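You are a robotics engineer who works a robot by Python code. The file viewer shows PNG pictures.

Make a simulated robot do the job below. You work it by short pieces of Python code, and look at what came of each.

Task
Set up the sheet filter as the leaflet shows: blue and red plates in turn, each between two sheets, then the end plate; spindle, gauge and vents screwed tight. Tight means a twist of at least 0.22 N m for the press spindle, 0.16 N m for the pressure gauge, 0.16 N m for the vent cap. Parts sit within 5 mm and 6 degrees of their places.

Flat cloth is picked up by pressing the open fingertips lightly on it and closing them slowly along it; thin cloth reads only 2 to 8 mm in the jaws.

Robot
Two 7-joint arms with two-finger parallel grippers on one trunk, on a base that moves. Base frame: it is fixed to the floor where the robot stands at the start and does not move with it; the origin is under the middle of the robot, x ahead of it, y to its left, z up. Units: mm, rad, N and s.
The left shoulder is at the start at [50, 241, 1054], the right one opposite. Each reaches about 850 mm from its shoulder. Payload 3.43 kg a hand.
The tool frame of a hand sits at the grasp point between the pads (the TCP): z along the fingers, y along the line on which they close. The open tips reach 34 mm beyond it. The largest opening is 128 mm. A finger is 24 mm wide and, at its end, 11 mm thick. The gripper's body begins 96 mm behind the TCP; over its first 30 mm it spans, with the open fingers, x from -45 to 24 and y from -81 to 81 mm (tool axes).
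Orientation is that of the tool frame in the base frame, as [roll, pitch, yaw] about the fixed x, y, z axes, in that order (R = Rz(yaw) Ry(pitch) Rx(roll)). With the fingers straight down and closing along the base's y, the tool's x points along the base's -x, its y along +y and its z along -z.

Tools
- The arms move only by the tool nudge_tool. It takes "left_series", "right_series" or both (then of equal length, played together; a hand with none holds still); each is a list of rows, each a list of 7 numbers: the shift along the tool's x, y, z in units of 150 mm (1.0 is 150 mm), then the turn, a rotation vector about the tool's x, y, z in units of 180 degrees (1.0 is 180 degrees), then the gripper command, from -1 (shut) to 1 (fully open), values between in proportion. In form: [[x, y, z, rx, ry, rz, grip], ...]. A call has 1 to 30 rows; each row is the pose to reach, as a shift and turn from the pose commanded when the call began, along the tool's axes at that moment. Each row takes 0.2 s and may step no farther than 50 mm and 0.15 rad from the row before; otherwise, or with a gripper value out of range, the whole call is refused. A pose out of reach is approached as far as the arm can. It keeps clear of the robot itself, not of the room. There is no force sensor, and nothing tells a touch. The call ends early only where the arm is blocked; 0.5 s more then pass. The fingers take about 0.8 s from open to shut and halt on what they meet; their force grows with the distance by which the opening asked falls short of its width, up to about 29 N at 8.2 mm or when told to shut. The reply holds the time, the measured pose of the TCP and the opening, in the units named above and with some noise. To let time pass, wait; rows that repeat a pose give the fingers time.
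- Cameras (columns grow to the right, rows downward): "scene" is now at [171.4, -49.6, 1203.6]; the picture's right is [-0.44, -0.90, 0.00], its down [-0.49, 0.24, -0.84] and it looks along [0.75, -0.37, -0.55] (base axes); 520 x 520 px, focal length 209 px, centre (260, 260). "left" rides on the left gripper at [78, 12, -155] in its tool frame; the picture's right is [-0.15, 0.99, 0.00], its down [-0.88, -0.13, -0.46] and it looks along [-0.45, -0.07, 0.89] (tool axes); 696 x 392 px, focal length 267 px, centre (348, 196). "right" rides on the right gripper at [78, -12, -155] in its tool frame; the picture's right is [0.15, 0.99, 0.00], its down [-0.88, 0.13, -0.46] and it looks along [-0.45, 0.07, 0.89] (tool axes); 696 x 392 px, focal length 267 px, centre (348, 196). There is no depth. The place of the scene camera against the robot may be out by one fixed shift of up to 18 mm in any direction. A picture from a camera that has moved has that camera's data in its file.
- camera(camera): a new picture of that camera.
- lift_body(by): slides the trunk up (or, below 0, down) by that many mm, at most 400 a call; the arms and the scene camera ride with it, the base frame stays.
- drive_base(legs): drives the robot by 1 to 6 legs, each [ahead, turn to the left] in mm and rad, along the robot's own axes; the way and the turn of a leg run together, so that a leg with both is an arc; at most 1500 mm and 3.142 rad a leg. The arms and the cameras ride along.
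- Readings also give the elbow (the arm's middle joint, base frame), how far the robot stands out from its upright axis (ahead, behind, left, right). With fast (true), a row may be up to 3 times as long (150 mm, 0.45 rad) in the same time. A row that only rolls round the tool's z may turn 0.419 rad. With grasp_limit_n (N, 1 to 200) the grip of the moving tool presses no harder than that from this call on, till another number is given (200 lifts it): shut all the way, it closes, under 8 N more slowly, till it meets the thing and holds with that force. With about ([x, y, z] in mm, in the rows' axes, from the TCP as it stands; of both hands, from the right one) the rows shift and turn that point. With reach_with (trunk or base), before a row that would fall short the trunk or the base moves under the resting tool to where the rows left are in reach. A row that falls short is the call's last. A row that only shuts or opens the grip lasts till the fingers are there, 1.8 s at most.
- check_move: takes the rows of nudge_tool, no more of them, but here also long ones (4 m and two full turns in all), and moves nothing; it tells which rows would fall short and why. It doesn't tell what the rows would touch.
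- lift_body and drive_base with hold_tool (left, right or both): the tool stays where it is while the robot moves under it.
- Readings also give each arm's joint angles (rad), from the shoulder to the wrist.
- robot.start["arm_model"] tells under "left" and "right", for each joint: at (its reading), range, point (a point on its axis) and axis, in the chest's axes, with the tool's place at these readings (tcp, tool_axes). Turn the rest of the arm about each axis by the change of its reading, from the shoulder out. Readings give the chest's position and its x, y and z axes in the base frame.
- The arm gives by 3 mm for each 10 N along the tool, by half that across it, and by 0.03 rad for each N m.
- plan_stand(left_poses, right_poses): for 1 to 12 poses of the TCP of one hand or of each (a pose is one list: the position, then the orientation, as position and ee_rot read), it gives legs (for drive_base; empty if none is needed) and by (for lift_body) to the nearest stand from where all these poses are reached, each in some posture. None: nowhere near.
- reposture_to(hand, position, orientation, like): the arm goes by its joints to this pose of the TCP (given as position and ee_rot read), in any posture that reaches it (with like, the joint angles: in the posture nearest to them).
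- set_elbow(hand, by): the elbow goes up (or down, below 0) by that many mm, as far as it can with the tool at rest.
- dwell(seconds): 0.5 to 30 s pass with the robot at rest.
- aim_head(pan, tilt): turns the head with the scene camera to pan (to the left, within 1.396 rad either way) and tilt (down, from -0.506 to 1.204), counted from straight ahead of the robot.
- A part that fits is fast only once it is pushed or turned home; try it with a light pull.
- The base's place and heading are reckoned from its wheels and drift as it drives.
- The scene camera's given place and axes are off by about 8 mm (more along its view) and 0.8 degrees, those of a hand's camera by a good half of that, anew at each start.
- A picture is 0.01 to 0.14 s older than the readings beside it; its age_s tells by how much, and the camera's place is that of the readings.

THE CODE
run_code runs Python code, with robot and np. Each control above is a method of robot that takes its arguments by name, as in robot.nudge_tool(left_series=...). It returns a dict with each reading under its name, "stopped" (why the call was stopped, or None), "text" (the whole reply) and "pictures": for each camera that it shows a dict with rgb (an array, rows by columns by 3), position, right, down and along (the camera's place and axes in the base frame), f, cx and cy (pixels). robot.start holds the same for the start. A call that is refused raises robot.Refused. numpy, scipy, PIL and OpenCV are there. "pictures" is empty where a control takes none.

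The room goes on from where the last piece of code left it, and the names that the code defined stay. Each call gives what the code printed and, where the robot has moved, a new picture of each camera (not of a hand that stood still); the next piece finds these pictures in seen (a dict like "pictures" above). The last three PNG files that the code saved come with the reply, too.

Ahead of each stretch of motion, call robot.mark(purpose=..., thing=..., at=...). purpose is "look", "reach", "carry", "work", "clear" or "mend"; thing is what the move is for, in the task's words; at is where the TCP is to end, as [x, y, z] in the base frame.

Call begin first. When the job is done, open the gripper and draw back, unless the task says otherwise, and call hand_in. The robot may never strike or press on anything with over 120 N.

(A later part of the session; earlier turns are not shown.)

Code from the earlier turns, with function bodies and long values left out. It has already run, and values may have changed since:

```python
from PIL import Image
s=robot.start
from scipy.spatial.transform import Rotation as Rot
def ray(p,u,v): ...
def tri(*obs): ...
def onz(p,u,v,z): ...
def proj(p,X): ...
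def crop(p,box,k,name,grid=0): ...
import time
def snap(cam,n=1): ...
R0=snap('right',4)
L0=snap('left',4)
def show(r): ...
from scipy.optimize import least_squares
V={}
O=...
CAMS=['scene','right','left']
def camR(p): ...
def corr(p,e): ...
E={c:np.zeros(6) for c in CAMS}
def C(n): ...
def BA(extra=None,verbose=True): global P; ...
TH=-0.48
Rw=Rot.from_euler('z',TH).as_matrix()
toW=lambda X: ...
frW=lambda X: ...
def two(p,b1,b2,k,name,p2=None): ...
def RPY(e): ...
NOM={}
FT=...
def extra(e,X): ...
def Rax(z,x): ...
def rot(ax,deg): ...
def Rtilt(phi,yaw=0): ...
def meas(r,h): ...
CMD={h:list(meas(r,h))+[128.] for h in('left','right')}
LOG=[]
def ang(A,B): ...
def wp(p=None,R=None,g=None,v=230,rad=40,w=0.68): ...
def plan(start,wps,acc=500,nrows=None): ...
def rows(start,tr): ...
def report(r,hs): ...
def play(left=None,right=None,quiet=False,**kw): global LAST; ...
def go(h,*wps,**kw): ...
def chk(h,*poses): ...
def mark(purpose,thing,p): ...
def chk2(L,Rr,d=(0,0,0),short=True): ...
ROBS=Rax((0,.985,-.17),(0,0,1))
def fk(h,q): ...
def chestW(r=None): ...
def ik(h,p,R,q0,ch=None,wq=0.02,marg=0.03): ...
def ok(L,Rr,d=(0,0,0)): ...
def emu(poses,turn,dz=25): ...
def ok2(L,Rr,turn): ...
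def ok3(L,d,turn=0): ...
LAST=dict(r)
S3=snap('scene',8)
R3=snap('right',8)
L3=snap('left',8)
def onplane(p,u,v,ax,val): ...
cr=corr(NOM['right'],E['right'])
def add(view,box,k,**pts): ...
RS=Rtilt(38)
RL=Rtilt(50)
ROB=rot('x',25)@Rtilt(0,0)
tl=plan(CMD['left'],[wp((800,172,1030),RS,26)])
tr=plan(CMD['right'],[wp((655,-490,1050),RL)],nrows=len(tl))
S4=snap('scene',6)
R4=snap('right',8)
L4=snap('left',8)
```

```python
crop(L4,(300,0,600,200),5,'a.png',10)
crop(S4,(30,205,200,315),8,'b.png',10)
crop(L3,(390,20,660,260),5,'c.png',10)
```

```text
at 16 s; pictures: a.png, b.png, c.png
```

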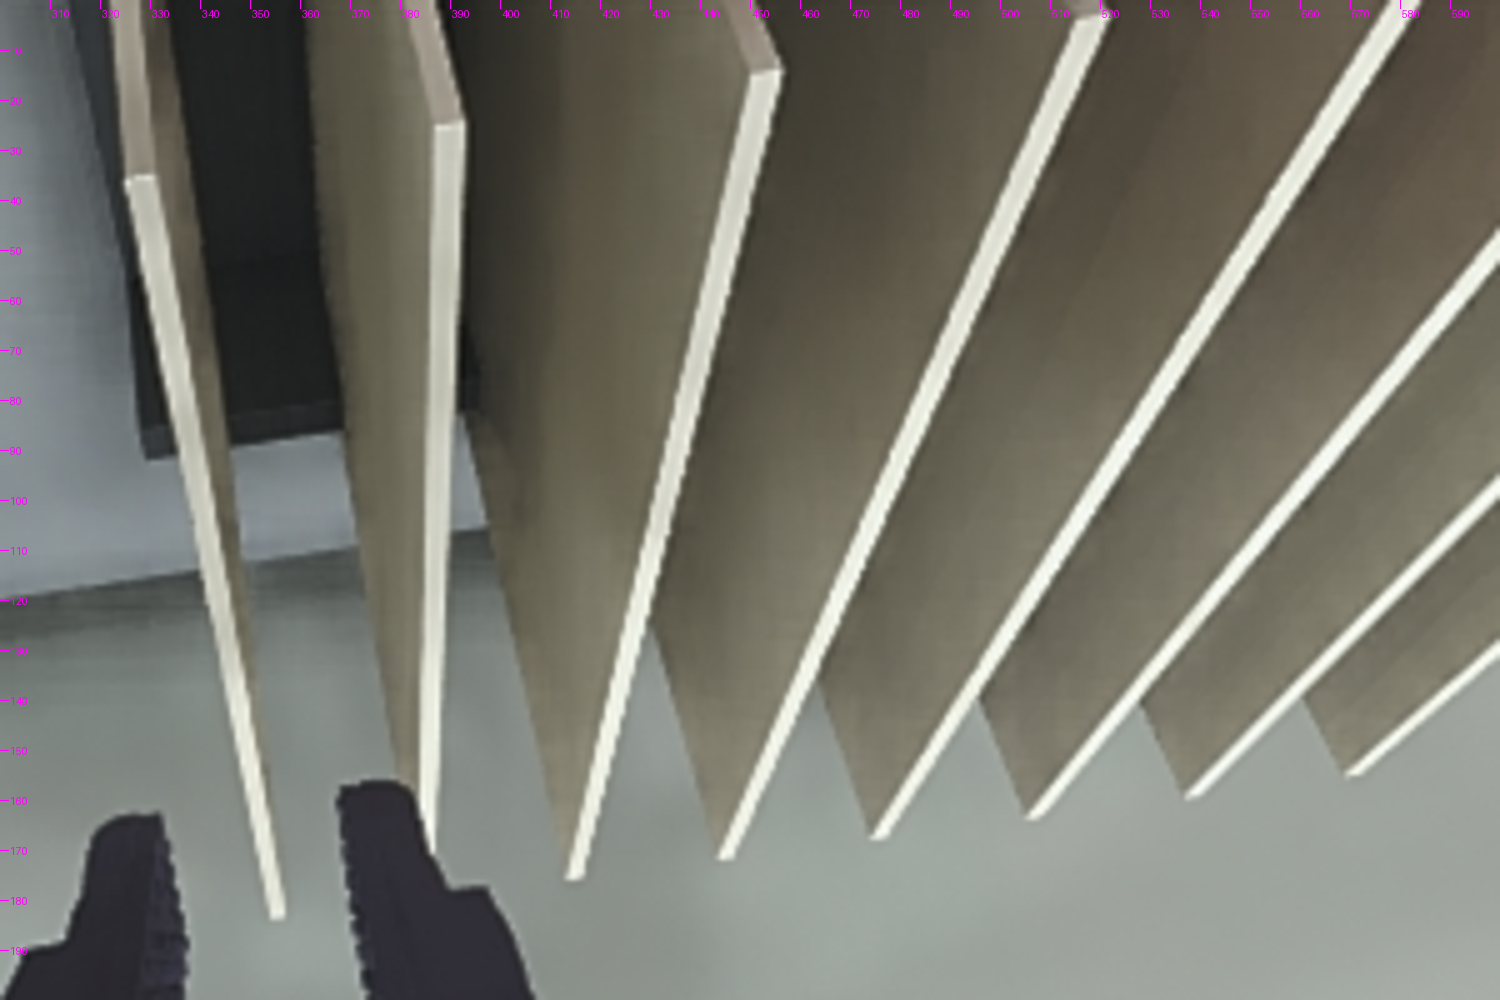

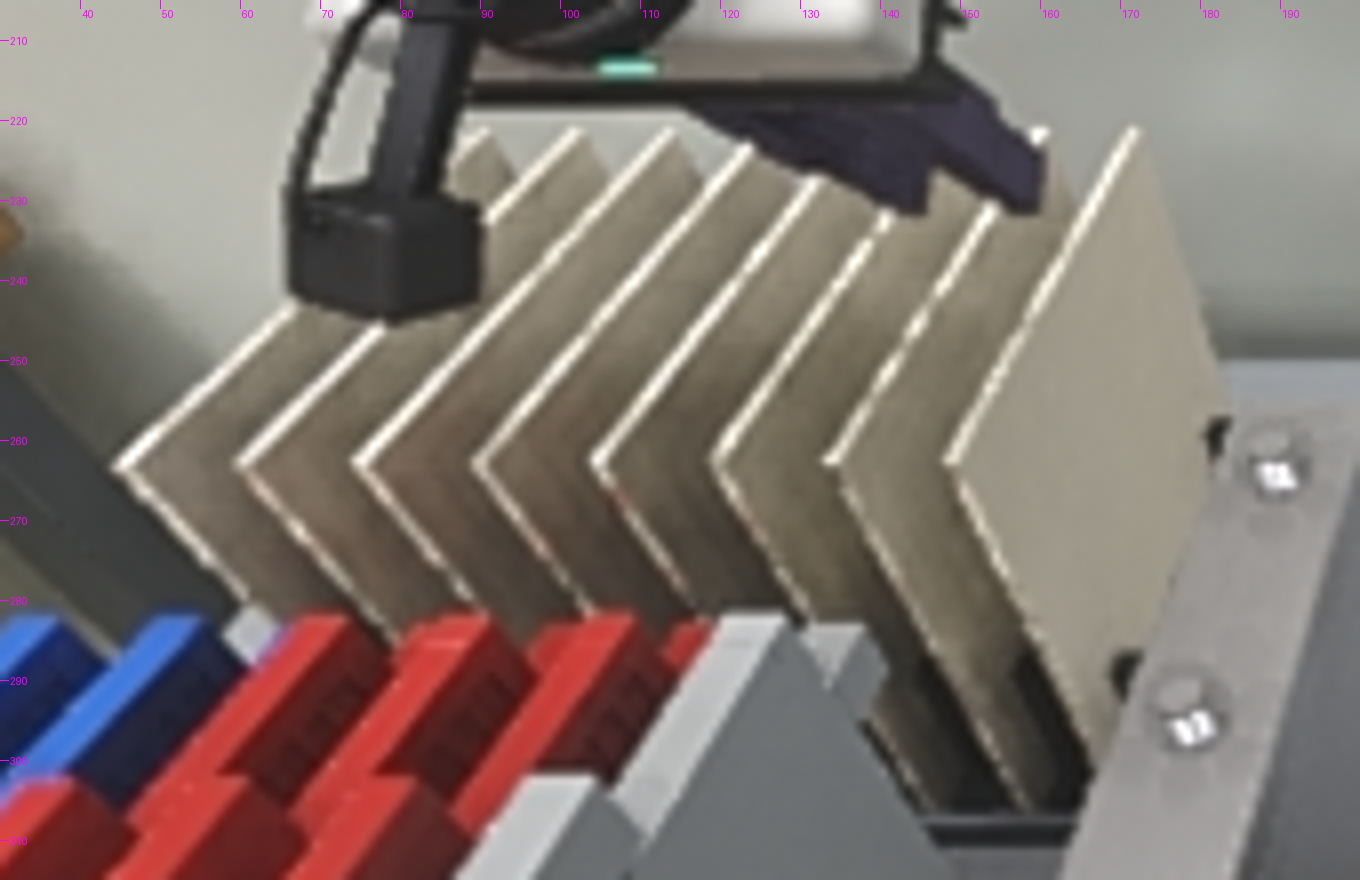

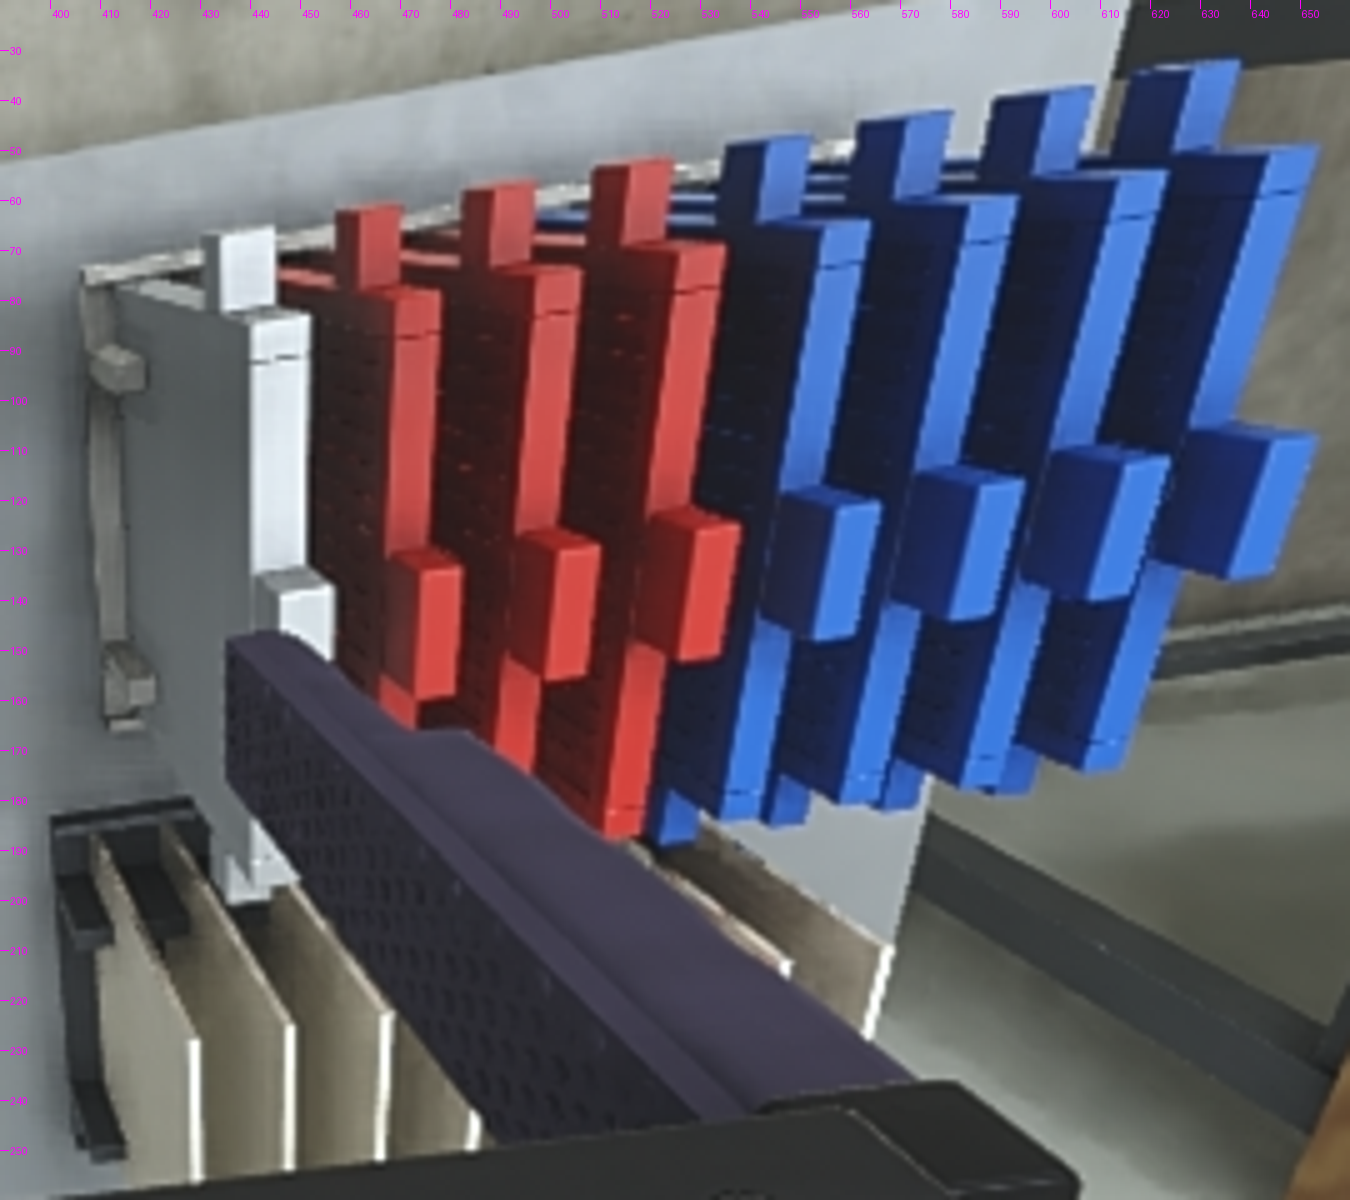

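```python
V['S4']=('scene',S4);V['R4']=('right',R4);V['L4']=('left',L4)
add('L4',(300,0),5,sh1F=(140,177),sh2F=(449,123),sh3F=(766,70),sh4F=(1090,14),sh1B=(278,919),sh3B=(574,880),sh4B=(725,859),sh5B=(878,839),sh6B=(1034,819),sh7B=(1192,797),sh8B=(1353,775))
add('S4',(30,205),8,sh1F=(951,463),sh2F=(832,463),sh3F=(715,464),sh4F=(597,465),sh5F=(479,466),sh6F=(360,465),sh7F=(241,466),sh8F=(120,467),sh1B=(1135,128),sh2B=(1041,128),sh6B=(671,129),sh7B=(576,129),sh8B=(482,130),eBL=(543,774),eBR=(597,776),ebodyBR=(786,615))
add('L3',(390,20),5,sh1F=(195,1040),sh2F=(290,1023),sh3F=(386,1010),sh7F=(787,960),sh8F=(887,947),eFR=(278,592),eFL=(334,584),b4FR=(835,504),b4FL=(881,498),ebodyFR=(250,318),eearFR=(218,232),
 r1FR=(416,568),r1FL=(462,562),r3FR=(695,526),r3FL=(742,520),b1FR=(1271,440),b1FL=(1320,434),b1BR=(1226,580),b4BR=(810,641),b2FR=(1123,462),b3FR=(978,483),r2FR=(555,548))
add('L2',(330,20),4.5,r1FR=(340,586),r1FL=(378,583),r3FR=(577,551),r3FL=(614,548),b1FR=(1064,487),b1FL=(1107,482),b1BR=(1042,606),b4BR=(684,654),b2FR=(939,504),b3FR=(815,521),sh3F=(367,963),sh4F=(451,953),sh6F=(622,932))
add('S2',(0,200),5,r1FR=(650,577),r1FL=(611,577),r3FR=(426,576),r3FL=(387,576),b2FR=(97,576),b3FR=(206,576),r2FR=(538,577),sh3F=(817,297),sh4F=(745,296),sh6F=(600,294),sh7F=(527,294),sh8F=(455,293),sh1B=(1033,93),sh2B=(976,94),sh3B=(919,93),sh4B=(862,93),sh8B=(633,91))
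add('S4',(0,0),1,leafTL=(323,212.5),leafTR=(466.3,211.5))
STAND={v:2 for v in('S2','R2','L2')}
E={c:np.r_[E[c][:6],0] for c in CAMS};SO={2:np.zeros(3)}
def corr(p,e,so=None):
    R=camR(p);q=dict(p);t=np.array(p['position'])+R@e[:3];R=R@Rot.from_rotvec(e[3:6]).as_matrix()
    if so is not None:
        T=Rot.from_rotvec([0,0,so[2]]).as_matrix();c=np.array([130,-60,0]);t=T@(t-c)+c+[so[0],so[1],0];R=T@R
    q['position']=t;q['right'],q['down'],q['along']=R.T;q['f']=p['f']*(1+e[6]);return q
def C(n): return corr(V[n][1],E[V[n][0]],SO.get(STAND.get(n)))
def BA(verbose=True,fsig=0.015,cons=None):
    global P
    from scipy.sparse import lil_matrix
    names=[k for k in O if len(O[k])>1];ix={k:i for i,k in enumerate(names)}
    X0=[tri(*[(C(v),*uv) for v,uv in O[k].items()])[0] for k in names]
    sk=list(SO);n0=21+3*len(sk)
    x0=np.r_[np.concatenate([E[c] for c in CAMS]),np.concatenate([SO[k] for k in sk]),np.ravel(X0)]
    sg={'scene':np.r_[12,12,16,[.012]*3,fsig],'right':np.r_[3,3,7,[.006]*3,fsig],'left':np.r_[3,3,7,[.006]*3,fsig]}
    by={v:[(ix[k],O[k][v]) for k in names if v in O[k]] for v in V};by={v:(np.array([a for a,b in l]),np.array([b for a,b in l])) for v,l in by.items() if l}
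    def f(x):
        e={c:x[7*i:7*i+7] for i,c in enumerate(CAMS)};so={k:x[21+3*i:24+3*i] for i,k in enumerate(sk)};X=x[n0:].reshape(-1,3)
        res=[e[c]/sg[c] for c in CAMS]+[so[k]/[10,10,.02] for k in sk]
        for v,(ii,uv) in by.items(): res.append(((proj(corr(V[v][1],e[V[v][0]],so.get(STAND.get(v))),X[ii])-uv)/0.4).ravel())
        for h in FT: res.append(((proj(corr(NOM[h],e[h]),np.array([a for a,b in FT[h]]))-np.array([b for a,b in FT[h]]))/0.8).ravel())
        for grp in SAMEZ:
            z=X[[ix[k] for k in grp if k in ix],2];res.append((z-z.mean())/0.3)
        return np.concatenate(res)
    so=least_squares(f,x0,loss='soft_l1',x_scale='jac',max_nfev=60)
    for i,c in enumerate(CAMS): E[c]=so.x[7*i:7*i+7]
    for i,k in enumerate(sk): SO[k]=so.x[21+3*i:24+3*i]
    P=dict(zip(names,so.x[n0:].reshape(-1,3)))
    for c in CAMS: print(c,E[c][:3],np.degrees(E[c][3:6]),'f%',round(E[c][6]*100,2))
    print({k:(v[:2],round(v[2],4)) for k,v in SO.items()},'cost',so.cost)
    for k in names:
        rs={v:round(float(np.linalg.norm(proj(C(v),P[k])-uv)),1) for v,uv in O[k].items()}
        if verbose is True or (verbose and any(k.startswith(x) for x in verbose)) or max(rs.values())>1.5: print(k.ljust(11),toW(P[k]).round(1),len(rs),{v:x for v,x in rs.items() if x>0.9})
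SAMEZ=[['hFL','hFR','hBL','hBR'],['s1','s2','s3'],[f'sh{i}{e}' for i in range(1,9) for e in'FB'],['railF_R_f','railF_R_b','railF_L_b','railF_L_f','railB_L_f','railB_R_f'],['barB_R_f','barB_L_f','barF_R_f'],['boltFL','boltFR','boltBL'],
 ['eFL','eFR','eBL','eBR','b4FL','b4FR','r1FR','r1FL','r3FR','r3FL','b1FR','b1FL','b1BR','b4BR','b2FR','b3FR','r2FR'],['ebodyFR','ebodyBR']]
FT['left']+=[((12,-12.85,34),(332.2,162.7)),((12,12.85,34),(367.6,157.8))]
t0=time.time();BA();print(time.time()-t0)
```

```text
scene [14.14 -0.75 16.81] [0.34 0.07 0.01] f% 1.4
right [-1.24 -0.02 12.39] [-0.69  0.46 -0.49] f% 0.48
left [-4.48 -1.29 -3.97] [-0.43 -0.    0.19] f% -0.2
{2: (array([-0.05, -2.11]), np.float64(-0.0086))} cost 167.87129318366289
boltFL      [474.4  63.3 753.8] 6 {}
boltFR      [ 471.8 -223.9  753.8] 6 {}
hFL         [ 478.    55.3 1002. ] 6 {}
hFR         [ 477.9   18.3 1001.7] 6 {}
hBL         [ 709.1   53.3 1002. ] 5 {}
hBR         [ 708.9   15.5 1002.1] 5 {}
s1          [ 508.5   36.5 1014.8] 6 {}
s2          [ 593.    35.3 1014.9] 5 {}
s3          [ 677.1   34.4 1014.9] 5 {}
railF_R_f   [ 478.1 -216.2  936.2] 6 {'R2': 1.0, 'S3': 1.0}
railF_R_b   [ 488.7 -216.4  936.2] 5 {'S3': 1.1}
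railF_L_b   [490.9  16.4 936.2] 4 {'R2': 1.0}
railF_L_f   [480.1  16.4 936.2] 4 {}
railB_L_f   [695.3  14.8 936.2] 3 {}
barB_R_f    [ 633.3 -194.8  800.7] 5 {'R3': 9.9}
barB_L_f    [634.   11.9 800.7] 3 {'S2': 1.3}
barF_R_f    [ 534.6 -193.7  800.7] 4 {'R3': 9.7}
eFL         [558.  207.7 979.9] 3 {}
eFR         [557.4 191.  979.9] 3 {}
eBL         [600.1 206.1 979.8] 3 {'L2': 1.1, 'S4': 1.3}
eBR         [598.7 189.8 979.9] 3 {}
ebodyFR     [479.4 191.4 953.5] 3 {}
ebodyBR     [674.3 187.4 953.5] 3 {}
eearFR      [456.8 192.2 919.4] 3 {}
b4FL        [558.8 370.6 979.9] 3 {}
b4FR        [558.3 356.  979.9] 3 {}
sh1F        [744.6 167.8 948.3] 6 {}
sh2F        [744.7 205.1 948.4] 6 {}
sh5F        [745.4 317.1 948.4] 3 {}
blockFLtop  [ 481.5 -398.8  833.5] 2 {}
blockBLtop  [ 536.5 -394.6  843.9] 2 {}
blockFLbot  [ 481.7 -399.8  745.2] 2 {}
leafBL      [ 731.1 -303.1  752.2] 2 {}
leafBR      [ 725.5 -706.7  761. ] 2 {}
boltBL      [712.3  60.2 753.8] 2 {}
railB_R_f   [ 694.2 -218.7  936.2] 2 {}
sh3F        [745.2 242.2 948.4] 5 {}
sh4F        [745.5 279.1 948.4] 4 {}
sh1B        [942.6 165.5 948.3] 3 {}
sh3B        [943.6 240.6 948.4] 2 {}
sh4B        [943.5 278.1 948.4] 2 {}
sh6B        [944.9 353.3 948.4] 2 {}
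sh7B        [945.  390.9 948.4] 2 {}
sh8B        [945.3 428.7 948.4] 3 {}
sh6F        [745.6 354.7 948.4] 3 {}
sh7F        [747.4 394.4 948.4] 3 {}
sh8F        [747.7 431.8 948.4] 3 {}
sh2B        [942.1 202.6 948.4] 2 {}
r1FR        [557.1 232.7 979.9] 3 {}
r1FL        [557.6 246.7 979.9] 3 {}
r3FR        [557.9 316.  979.9] 3 {}
r3FL        [558.1 329.5 979.9] 3 {}
b1FR        [559.9 480.4 979.9] 2 {}
b1FL        [560.4 494.3 979.9] 2 {}
b1BR        [602.7 481.3 979.9] 2 {}
b4BR        [601.6 356.7 979.9] 2 {}
b2FR        [559.2 438.5 979.9] 3 {}
b3FR        [558.7 397.3 979.9] 3 {}
r2FR        [557.8 274.1 979.9] 2 {}
14.108609199523926
at 16 s; pictures: none, as the robot has not moved
```

```python
del O['barB_R_f']['R3'],O['barF_R_f']['R3']
def reframe(th):
    global TH,Rw
    Rn=Rot.from_euler('z',th).as_matrix()
    for h in CMD: CMD[h][0]=Rn.T@Rw@CMD[h][0];CMD[h][1]=Rn.T@Rw@CMD[h][1]
    TH=th;Rw=Rn
reframe(-0.490);LOG.clear()
BA()
def tcp_from(p,h):
    Rc=camR(p);Rn=camR(NOM[h]);R=Rc@Rn.T;return toW(p['position']-R@NOM[h]['position']),Rw.T@R
for i in range(4):
    p=robot.camera(camera='left')['pictures']['left'];t,R=tcp_from(p,'left');print(t,1000*Rot.from_matrix(R@CMD['left'][1].T).as_rotvec())
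print(CMD['left'][0],meas(LAST,'left')[0])
```

```text
scene [14.05 -0.71 17.39] [0.33 0.08 0.02] f% 1.24
right [-0.92 -0.16 12.7 ] [-0.73  0.37 -0.52] f% 0.26
left [-4.59 -1.18 -4.42] [-0.41  0.03  0.2 ] f% -0.04
{2: (array([-0.05, -2.  ]), np.float64(-0.0088))} cost 112.05216248529484
boltFL      [473.9  68.3 752.5] 6 {}
boltFR      [ 474.1 -219.6  752.4] 6 {}
hFL         [ 477.5   60.2 1001.7] 6 {}
hFR         [ 477.7   23.1 1001.4] 6 {}
hBL         [ 708.8   60.5 1001.7] 5 {}
hBR         [ 709.    22.7 1001.8] 5 {}
s1          [ 508.2   41.6 1014.6] 6 {}
s2          [ 592.8   41.4 1014.6] 5 {}
s3          [ 677.    41.3 1014.7] 5 {}
railF_R_f   [ 480.3 -211.5  935.5] 6 {'S3': 1.0}
railF_R_b   [ 490.9 -211.7  935.5] 5 {'S3': 1.1}
railF_L_b   [490.8  21.6 935.5] 4 {'R2': 1.0}
railF_L_f   [480.1  21.4 935.5] 4 {}
railB_L_f   [695.7  21.9 935.5] 3 {}
barB_R_f    [ 637.6 -190.4  794.6] 4 {}
barB_L_f    [637.   19.9 794.6] 3 {}
barF_R_f    [ 537.5 -190.7  794.7] 3 {}
eFL         [555.9 213.4 979.7] 3 {}
eFR         [555.5 196.7 979.7] 3 {}
eBL         [598.1 212.2 979.6] 3 {'L2': 1.1, 'S4': 1.3}
eBR         [596.8 195.9 979.7] 3 {}
ebodyFR     [477.5 196.3 953.3] 3 {}
ebodyBR     [672.5 194.3 953.4] 3 {}
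eearFR      [454.9 197.  919.1] 3 {}
b4FL        [555.1 376.4 979.7] 3 {}
b4FR        [554.8 361.8 979.7] 3 {}
sh1F        [742.8 175.2 948.4] 6 {}
sh2F        [742.5 212.5 948.4] 6 {}
sh5F        [742.1 324.5 948.5] 3 {}
blockFLtop  [ 485.8 -395.9  831.1] 2 {}
blockBLtop  [ 541.1 -391.2  841.6] 2 {}
blockFLbot  [ 486.  -397.2  742.1] 2 {}
leafBL      [ 735.9 -297.3  749.6] 2 {}
leafBR      [ 736.5 -707.4  755.1] 2 {}
boltBL      [712.2  67.5 752.4] 2 {}
railB_R_f   [ 697.2 -212.   935.5] 2 {}
sh3F        [742.6 249.7 948.4] 5 {}
sh4F        [742.5 286.6 948.4] 4 {}
sh1B        [940.8 174.9 948.4] 3 {}
sh3B        [941.  250.1 948.4] 2 {}
sh4B        [940.6 287.5 948.4] 2 {}
sh6B        [941.3 362.8 948.4] 2 {}
sh7B        [941.  400.3 948.4] 2 {}
sh8B        [940.9 438.2 948.4] 3 {}
sh6F        [741.8 362.1 948.5] 3 {}
sh7F        [743.3 401.8 948.4] 3 {}
sh8F        [743.2 439.2 948.5] 3 {}
sh2B        [939.9 212.  948.4] 2 {}
r1FR        [554.8 238.4 979.7] 3 {}
r1FL        [555.1 252.4 979.7] 3 {}
r3FR        [554.8 321.8 979.7] 3 {}
r3FL        [554.9 335.2 979.7] 3 {}
b1FR        [555.1 486.3 979.7] 2 {}
b1FL        [555.5 500.2 979.7] 2 {}
b1BR        [598.  487.7 979.7] 2 {}
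b4BR        [598.1 362.9 979.7] 2 {}
b2FR        [554.9 444.3 979.7] 3 {'L3': 1.0}
b3FR        [554.8 403.1 979.7] 3 {}
r2FR        [555.1 279.8 979.7] 2 {}
[ 799.84  176.85 1028.22] [-1.9   1.98 -7.02]
[ 799.84  176.85 1028.22] [-1.9   1.98 -7.02]
[ 799.84  176.85 1028.22] [-1.9   1.98 -7.02]
[ 799.84  176.85 1028.22] [-1.9   1.98 -7.02]
[ 798.24  179.99 1030.  ] [ 798.96  178.18 1029.4 ]
at 16 s; pictures: none, as the robot has not moved
```

```python
print(LAST['pictures'].keys())
for h,p in(('left',L4),('right',R4)):
    R=RPY(LAST[h+'_ee_rot']);t=np.array(LAST[h+'_position'])
    print(h,R.T@(p['position']-t),NOM[h]['position']);print(np.round(R.T@camR(p),4).T.tolist());print(np.round(camR(NOM[h]),4).T.tolist())
    if h in LAST['pictures']: print(LAST['pictures'][h]['position'],p['position'])
    print(seen[h]['position'] if h in seen else None,p['position'])
for nm,p,q in(('start',s['pictures']['left'],L0),('start',s['pictures']['right'],R0)): print(p['position'],q['position'],np.array(p['along'])-q['along'])
print(LAST['text'])
```

```text
dict_keys([])
left [  77.02   11.72 -154.76] [  77.15   12.31 -156.2 ]
[[-0.1489, 0.9889, 0.0006], [-0.8812, -0.1324, -0.4539], [-0.4488, -0.0681, 0.8911]]
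[[-0.145, 0.9894, -0.0023], [-0.8813, -0.1302, -0.4542], [-0.4497, -0.0638, 0.8909]]
[ 656.2 -136.  1104.1] [ 656.2 -136.  1104.1]
right [  78.13  -10.69 -155.13] [  77.1   -12.51 -153.67]
[[0.147, 0.9891, -0.0035], [-0.8807, 0.1293, -0.4556], [-0.4502, 0.07, 0.8902]]
[[0.1482, 0.989, -0.0006], [-0.8809, 0.1317, -0.4546], [-0.4495, 0.0679, 0.8907]]
[ 198.7 -668.8 1091. ] [ 198.7 -668.8 1091. ]
[ 264.   162.3 1237.9] [ 264.   162.3 1237.9] [0. 0. 0.]
[ 251.4 -188.8 1192.6] [ 251.4 -188.8 1192.6] [0. 0. 0.]
time: 15.9
left_position: [788.8, -218.8, 1029.4]
left_ee_rot: [-3.139, 0.662, 2.661]
left_opening: 25.7
left_joint angles: [1.705, 0.873, -1.723, 1.639, 1.145, -1.066, 0.92]
left_elbow: [546.0, 127.5, 1231.6]
right_position: [353.6, -737.0, 1050.5]
right_ee_rot: [-3.139, 0.869, 2.666]
right_opening: 127.8
right_joint angles: [1.517, 1.573, -1.524, 2.199, -2.169, 0.887, -2.32]
right_elbow: [-106.6, -674.1, 1201.2]
left joints allow a turn about the tool's z of: [4.014, -2.094]
right joints allow a turn about the tool's z of: [5.236, -0.698]
trunk travel left (down, up): [-373.0, 28.0]
robot x, y, heading: [96.4, -155.4, -0.495]
stands out: [670.0, 280.0, 532.0, 613.0]
chest position: [95.2, -154.2, 1205.5]
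chest axes: [[0.8785, -0.4778, 0.0], [0.4778, 0.8785, 0.0], [0.0, 0.0, 1.0]]
head pan, tilt: [0.0, 0.752]
at 16 s; pictures: none, as the robot has not moved
```

```python
az=np.radians(8.55);ti=np.radians(27)
for h,sg in(('left',1),('right',-1)):
    al=np.array([-np.sin(ti)*np.cos(az),-sg*np.sin(ti)*np.sin(az),np.cos(ti)]);ri=np.array([-sg*np.sin(az),np.cos(az),0])
    NOM[h].update(position=np.array([77.7,sg*11.7,-155.]),along=al,right=ri,down=np.cross(al,ri));print(NOM[h])
BA(verbose=['sh1','sh2F','sh8','h','rail','bar','b4','eF'])
def est(h,pic=None):
    p1,R1=meas(LAST,h);p2,R2_=tcp_from(pic or robot.camera(camera=h)['pictures'][h],h)
    return (p1+p2)/2,R1@Rot.from_rotvec(Rot.from_matrix(R1.T@R2_).as_rotvec()/2).as_matrix(),p2-p1,1000*Rot.from_matrix(R2_@R1.T).as_rotvec()
def rebase(h,gain=0.5):
    p,R,d,dr=est(h);c=CMD[h];dv=Rot.from_matrix(R@c[1].T).as_rotvec()
    print('rebase',h,'dp',p-c[0],'dR',1000*dv,'(cam-read',d,dr,')')
    c[0]=c[0]+gain*(p-c[0]);c[1]=Rot.from_rotvec(gain*dv).as_matrix()@c[1]
rebase('left',0.8);rebase('right',0.8)
RS=Rtilt(38)
print(ok([((810,175,957.5),RS)],[((593,-370,1016),ROBS)]))
```

```text
{'position': array([  77.7,   11.7, -155. ]), 'right': array([-0.15,  0.99,  0.  ]), 'down': array([-0.88, -0.13, -0.45]), 'along': array([-0.45, -0.07,  0.89]), 'f': 267.3, 'cx': 348.0, 'cy': 196.0}
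{'position': array([  77.7,  -11.7, -155. ]), 'right': array([0.15, 0.99, 0.  ]), 'down': array([-0.88,  0.13, -0.45]), 'along': array([-0.45,  0.07,  0.89]), 'f': 267.3, 'cx': 348.0, 'cy': 196.0}
scene [13.88 -0.99 18.09] [0.35 0.07 0.05] f% 0.88
right [-1.99 -0.21 14.78] [-0.76  0.44 -0.45] f% -0.31
left [-3.11 -0.04 -4.37] [-0.34  0.    0.21] f% -0.25
{2: (array([ 0.23, -1.5 ]), np.float64(-0.0089))} cost 109.42789742304731
hFL         [ 478.2   61.4 1000.5] 6 {}
hFR         [ 478.5   24.1 1000.2] 6 {}
hBL         [ 710.8   61.8 1000.5] 5 {}
hBR         [ 711.    23.7 1000.6] 5 {}
railF_R_f   [ 480.7 -211.7  934.3] 6 {'R2': 1.0}
railF_R_b   [ 491.4 -211.8  934.3] 5 {'S3': 1.1}
railF_L_b   [491.4  22.5 934.3] 4 {'R2': 1.0}
railF_L_f   [480.6  22.3 934.3] 4 {}
railB_L_f   [697.3  22.9 934.3] 3 {}
barB_R_f    [ 638.3 -190.4  793.3] 4 {}
barB_L_f    [637.8  20.9 793.3] 3 {}
barF_R_f    [ 537.8 -190.5  793.3] 3 {}
eFL         [557.  215.4 978.8] 3 {}
eFR         [556.5 198.7 978.8] 3 {}
b4FL        [556.2 379.2 978.8] 3 {}
b4FR        [555.9 364.5 978.8] 3 {}
sh1F        [743.7 176.5 948.4] 6 {}
sh2F        [743.4 214.1 948.4] 6 {}
railB_R_f   [ 698.5 -212.2  934.3] 2 {}
sh1B        [942.5 176.2 948.4] 3 {}
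sh8B        [942.9 441.1 948.4] 3 {}
sh8F        [744.2 441.4 948.5] 3 {}
b4BR        [599.4 365.6 978.8] 2 {}
rebase left dp [ 1.05 -1.86 -0.5 ] dR [-2.22  1.3  -2.44] (cam-read [ 0.67 -0.08  0.2 ] [-0.34  0.19 -0.51] )
rebase right dp [-1.21  0.28  0.51] dR [0.14 3.   3.28] (cam-read [-0.37  1.44  0.02] [ 3.71 -1.28  1.71] )
every row is in reach
at 16 s; pictures: scene
```

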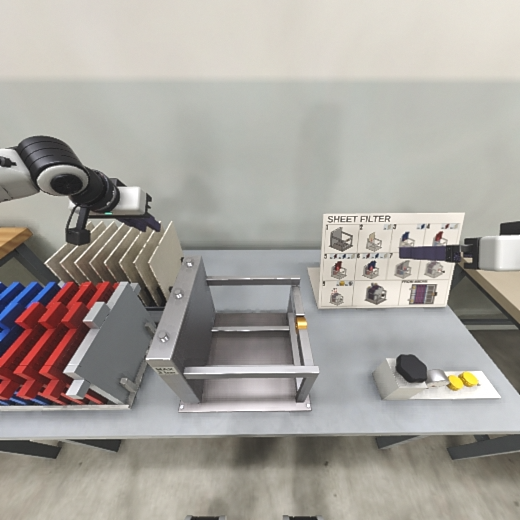

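```python
SH_A,SH_Z=811.,957.5
SHB=[176.4+i*37.8 for i in range(8)]
def grip_rows(tr,g): return tr+[(tr[-1][0],tr[-1][1],g)]
mark('reach','sheet 1',(SH_A,SHB[0],SH_Z))
r=play(left=grip_rows(plan(CMD['left'],[wp((SH_A,SHB[0],990),RS,26,v=150,rad=15),wp((SH_A,SHB[0],SH_Z),v=100)]),0))
```

```text
left t=18.3 W=[810.07 177.31 958.1 ] dp=[-0.93  0.91  0.6 ] dR(mrad,W)=[ 1.26  2.22 -2.61] open=3.0 q=[1.599, 0.829, -1.787, 1.569, 1.045, -0.932, 0.972] chest=1199.6
at 18 s; pictures: scene, left
```

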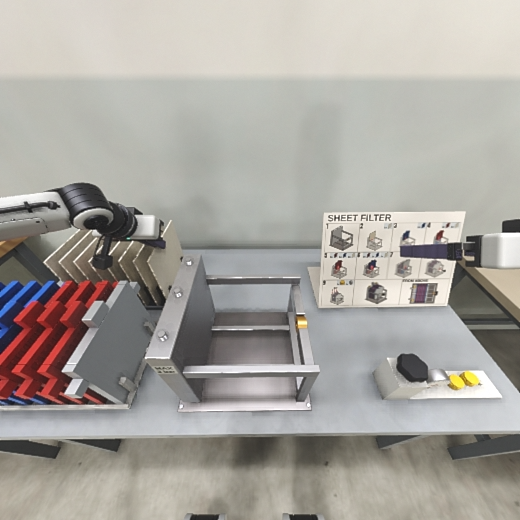

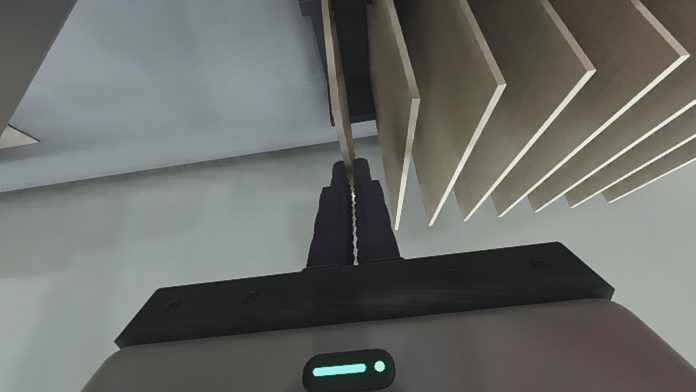

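```python
L5=snap('left',4);V['L5']=('left',L5)
AC=594.4;FACE=23.2
RSL=rot('x',-3)@RS
mark('carry','sheet 1',(AC-32,FACE-21,1165))
tl=plan(CMD['left'],[wp((SH_A,SHB[0],1070),v=200,rad=40),wp((785,SHB[0]-25,1240),rad=60),wp((AC-32,FACE-21,1240),RSL,rad=35),wp((AC-32,FACE-21,1165),v=150)])
tr=plan(CMD['right'],[wp((593,-370,1016),ROBS)],nrows=len(tl))
print(len(tl),len(tr))
r=play(left=tl,right=tr)
S6=snap('scene',6);R6=snap('right',8);L6=snap('left',6)
crop(R6,(200,0,500,290),4.5,'a.png',10)
crop(L5,(380,40,696,240),4.5,'b.png',10)
```

```text
17 21
left t=22.9 W=[ 561.44    1.96 1166.7 ] dp=[-0.96 -0.24  1.7 ] dR(mrad,W)=[4.54 1.35 6.11] open=3.0 q=[2.164, 0.618, -1.536, 2.278, 1.522, -1.574, 1.698] chest=1201.4
right t=22.9 W=[ 595.27 -369.99 1015.2 ] dp=[ 2.27  0.01 -0.8 ] dR(mrad,W)=[ 3.11 -0.27 -4.37] open=127.8 q=[1.218, 1.248, -1.578, 1.384, -0.159, 1.381, -1.906] chest=1201.4
at 23 s; pictures: scene, right, left, a.png, b.png
```

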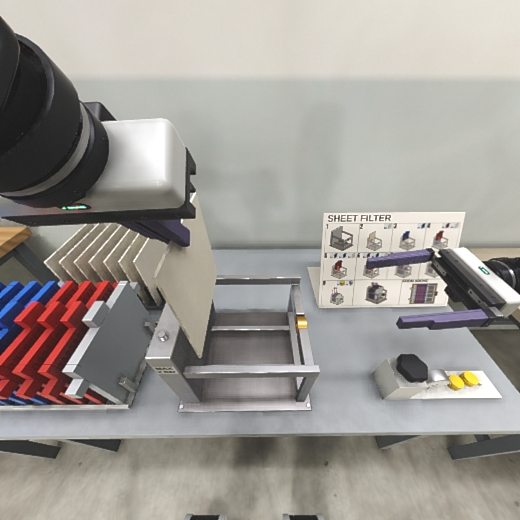

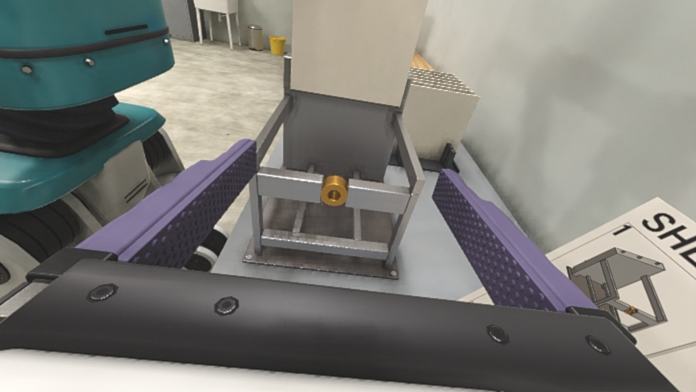

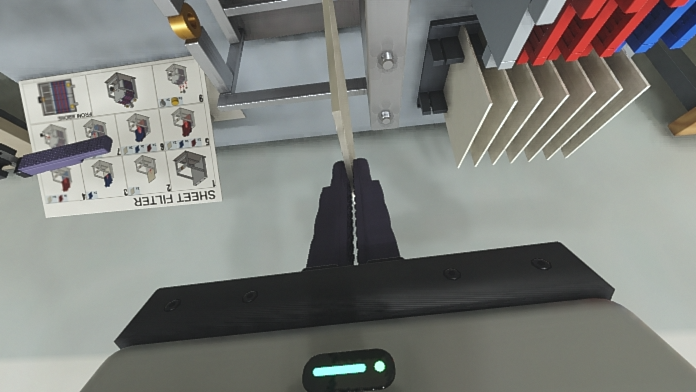

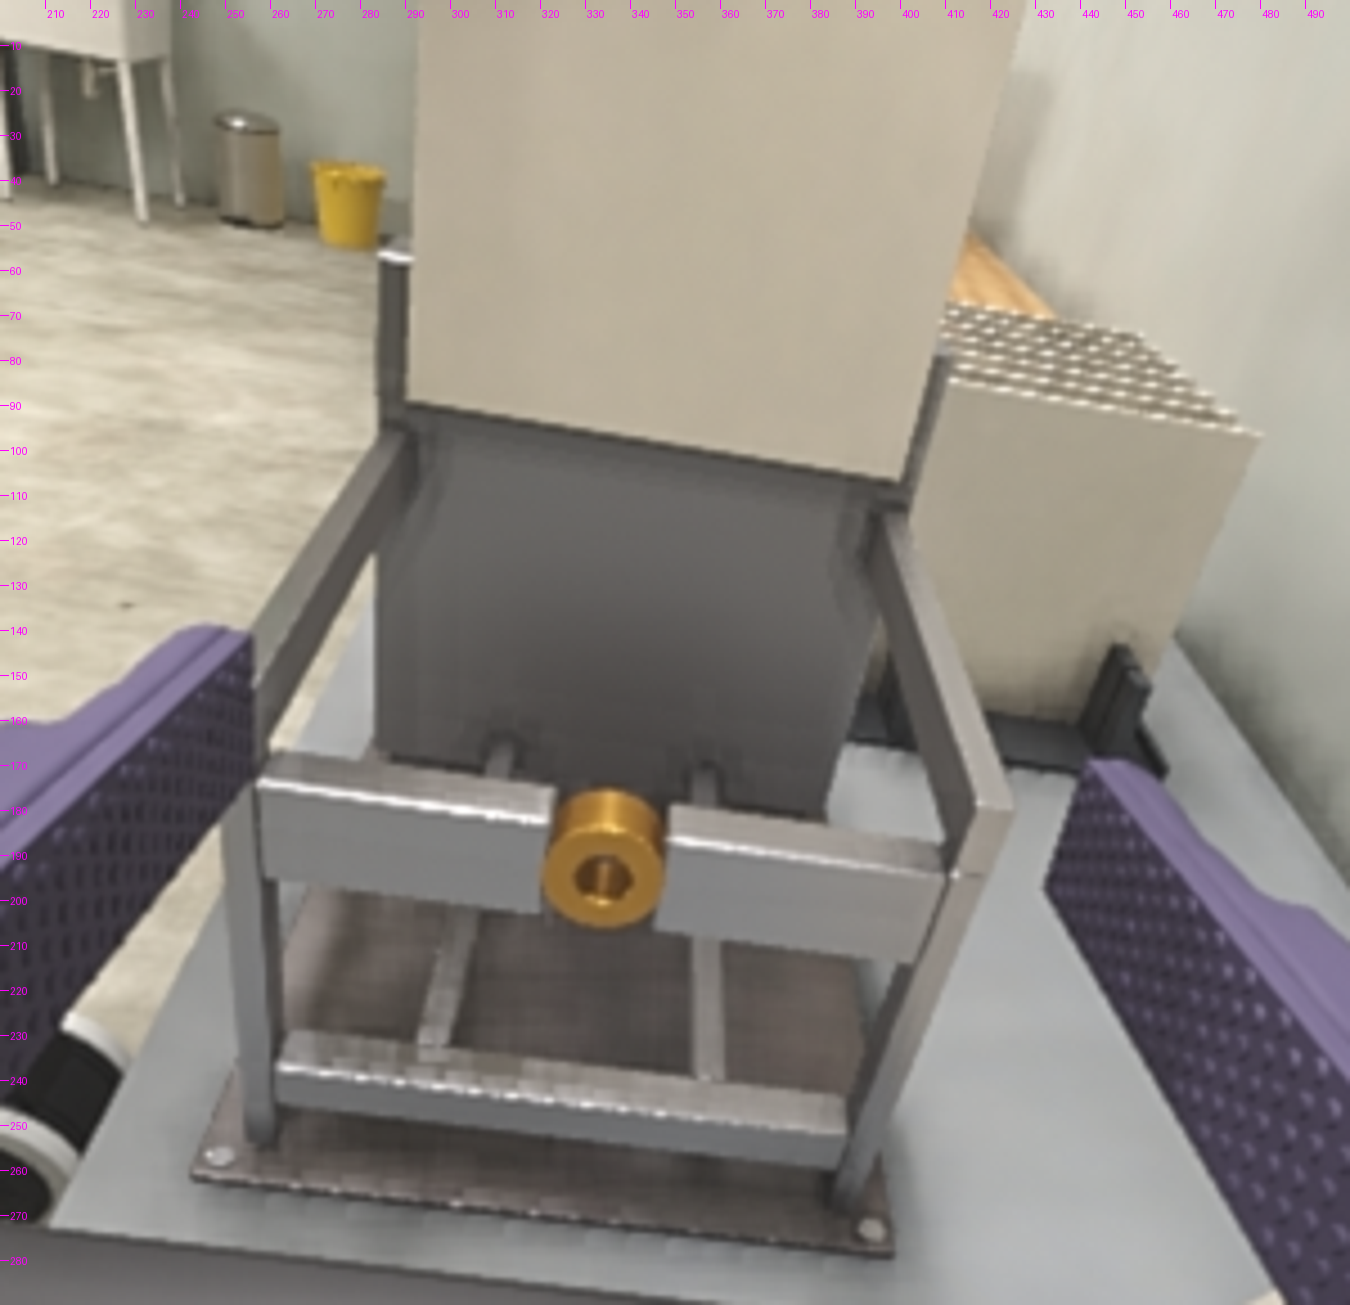

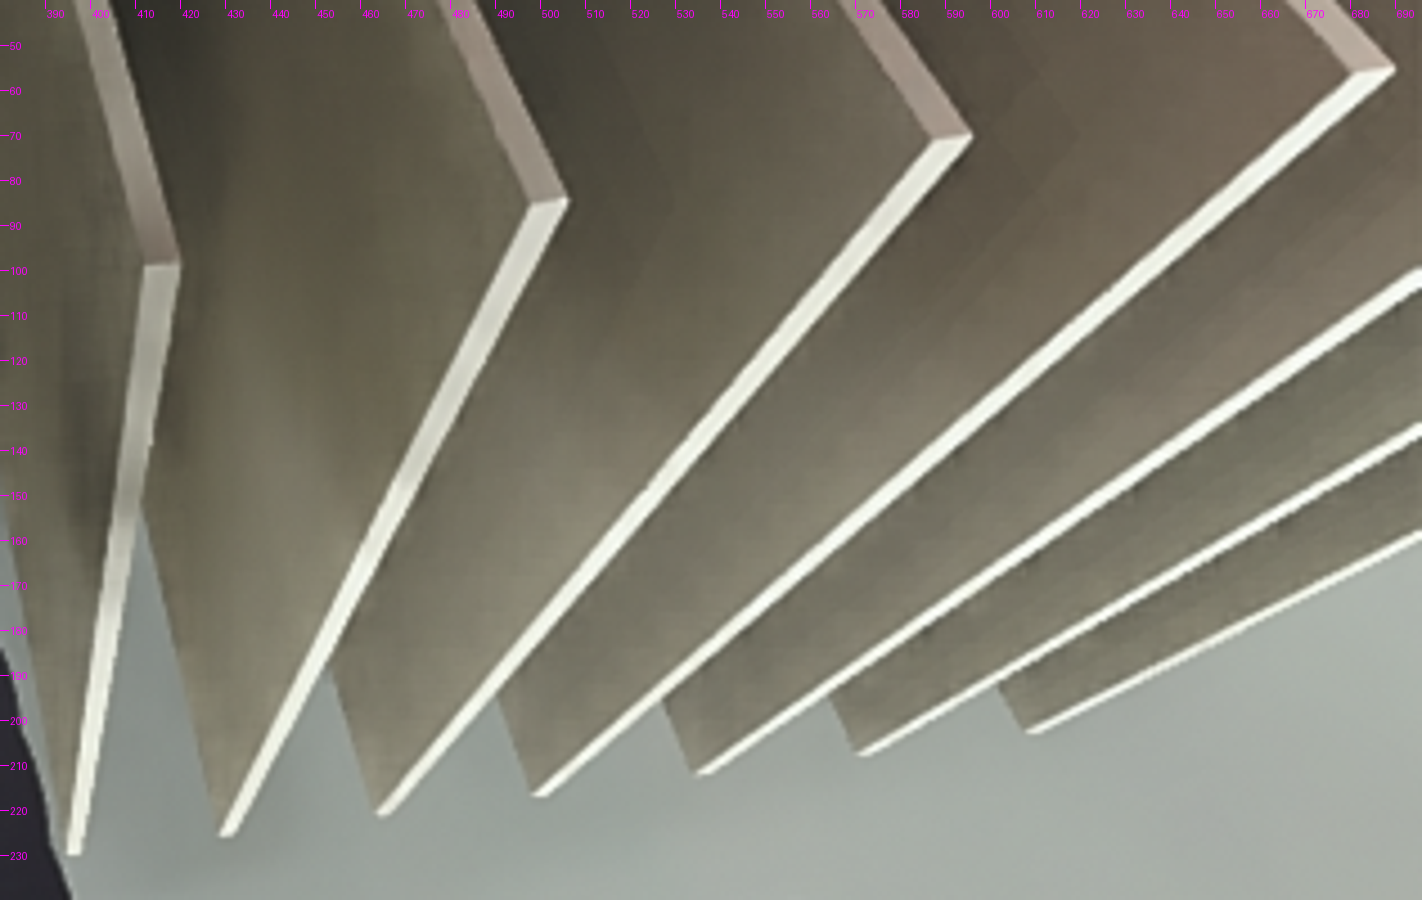

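```python
crop(R6,(270,40,430,200),8,'a.png',10)
crop(L6,(160,0,460,170),5,'b.png',10)
crop(S6,(140,180,240,380),6,'c.png',10)
```

```text
at 23 s; pictures: a.png, b.png, c.png
```

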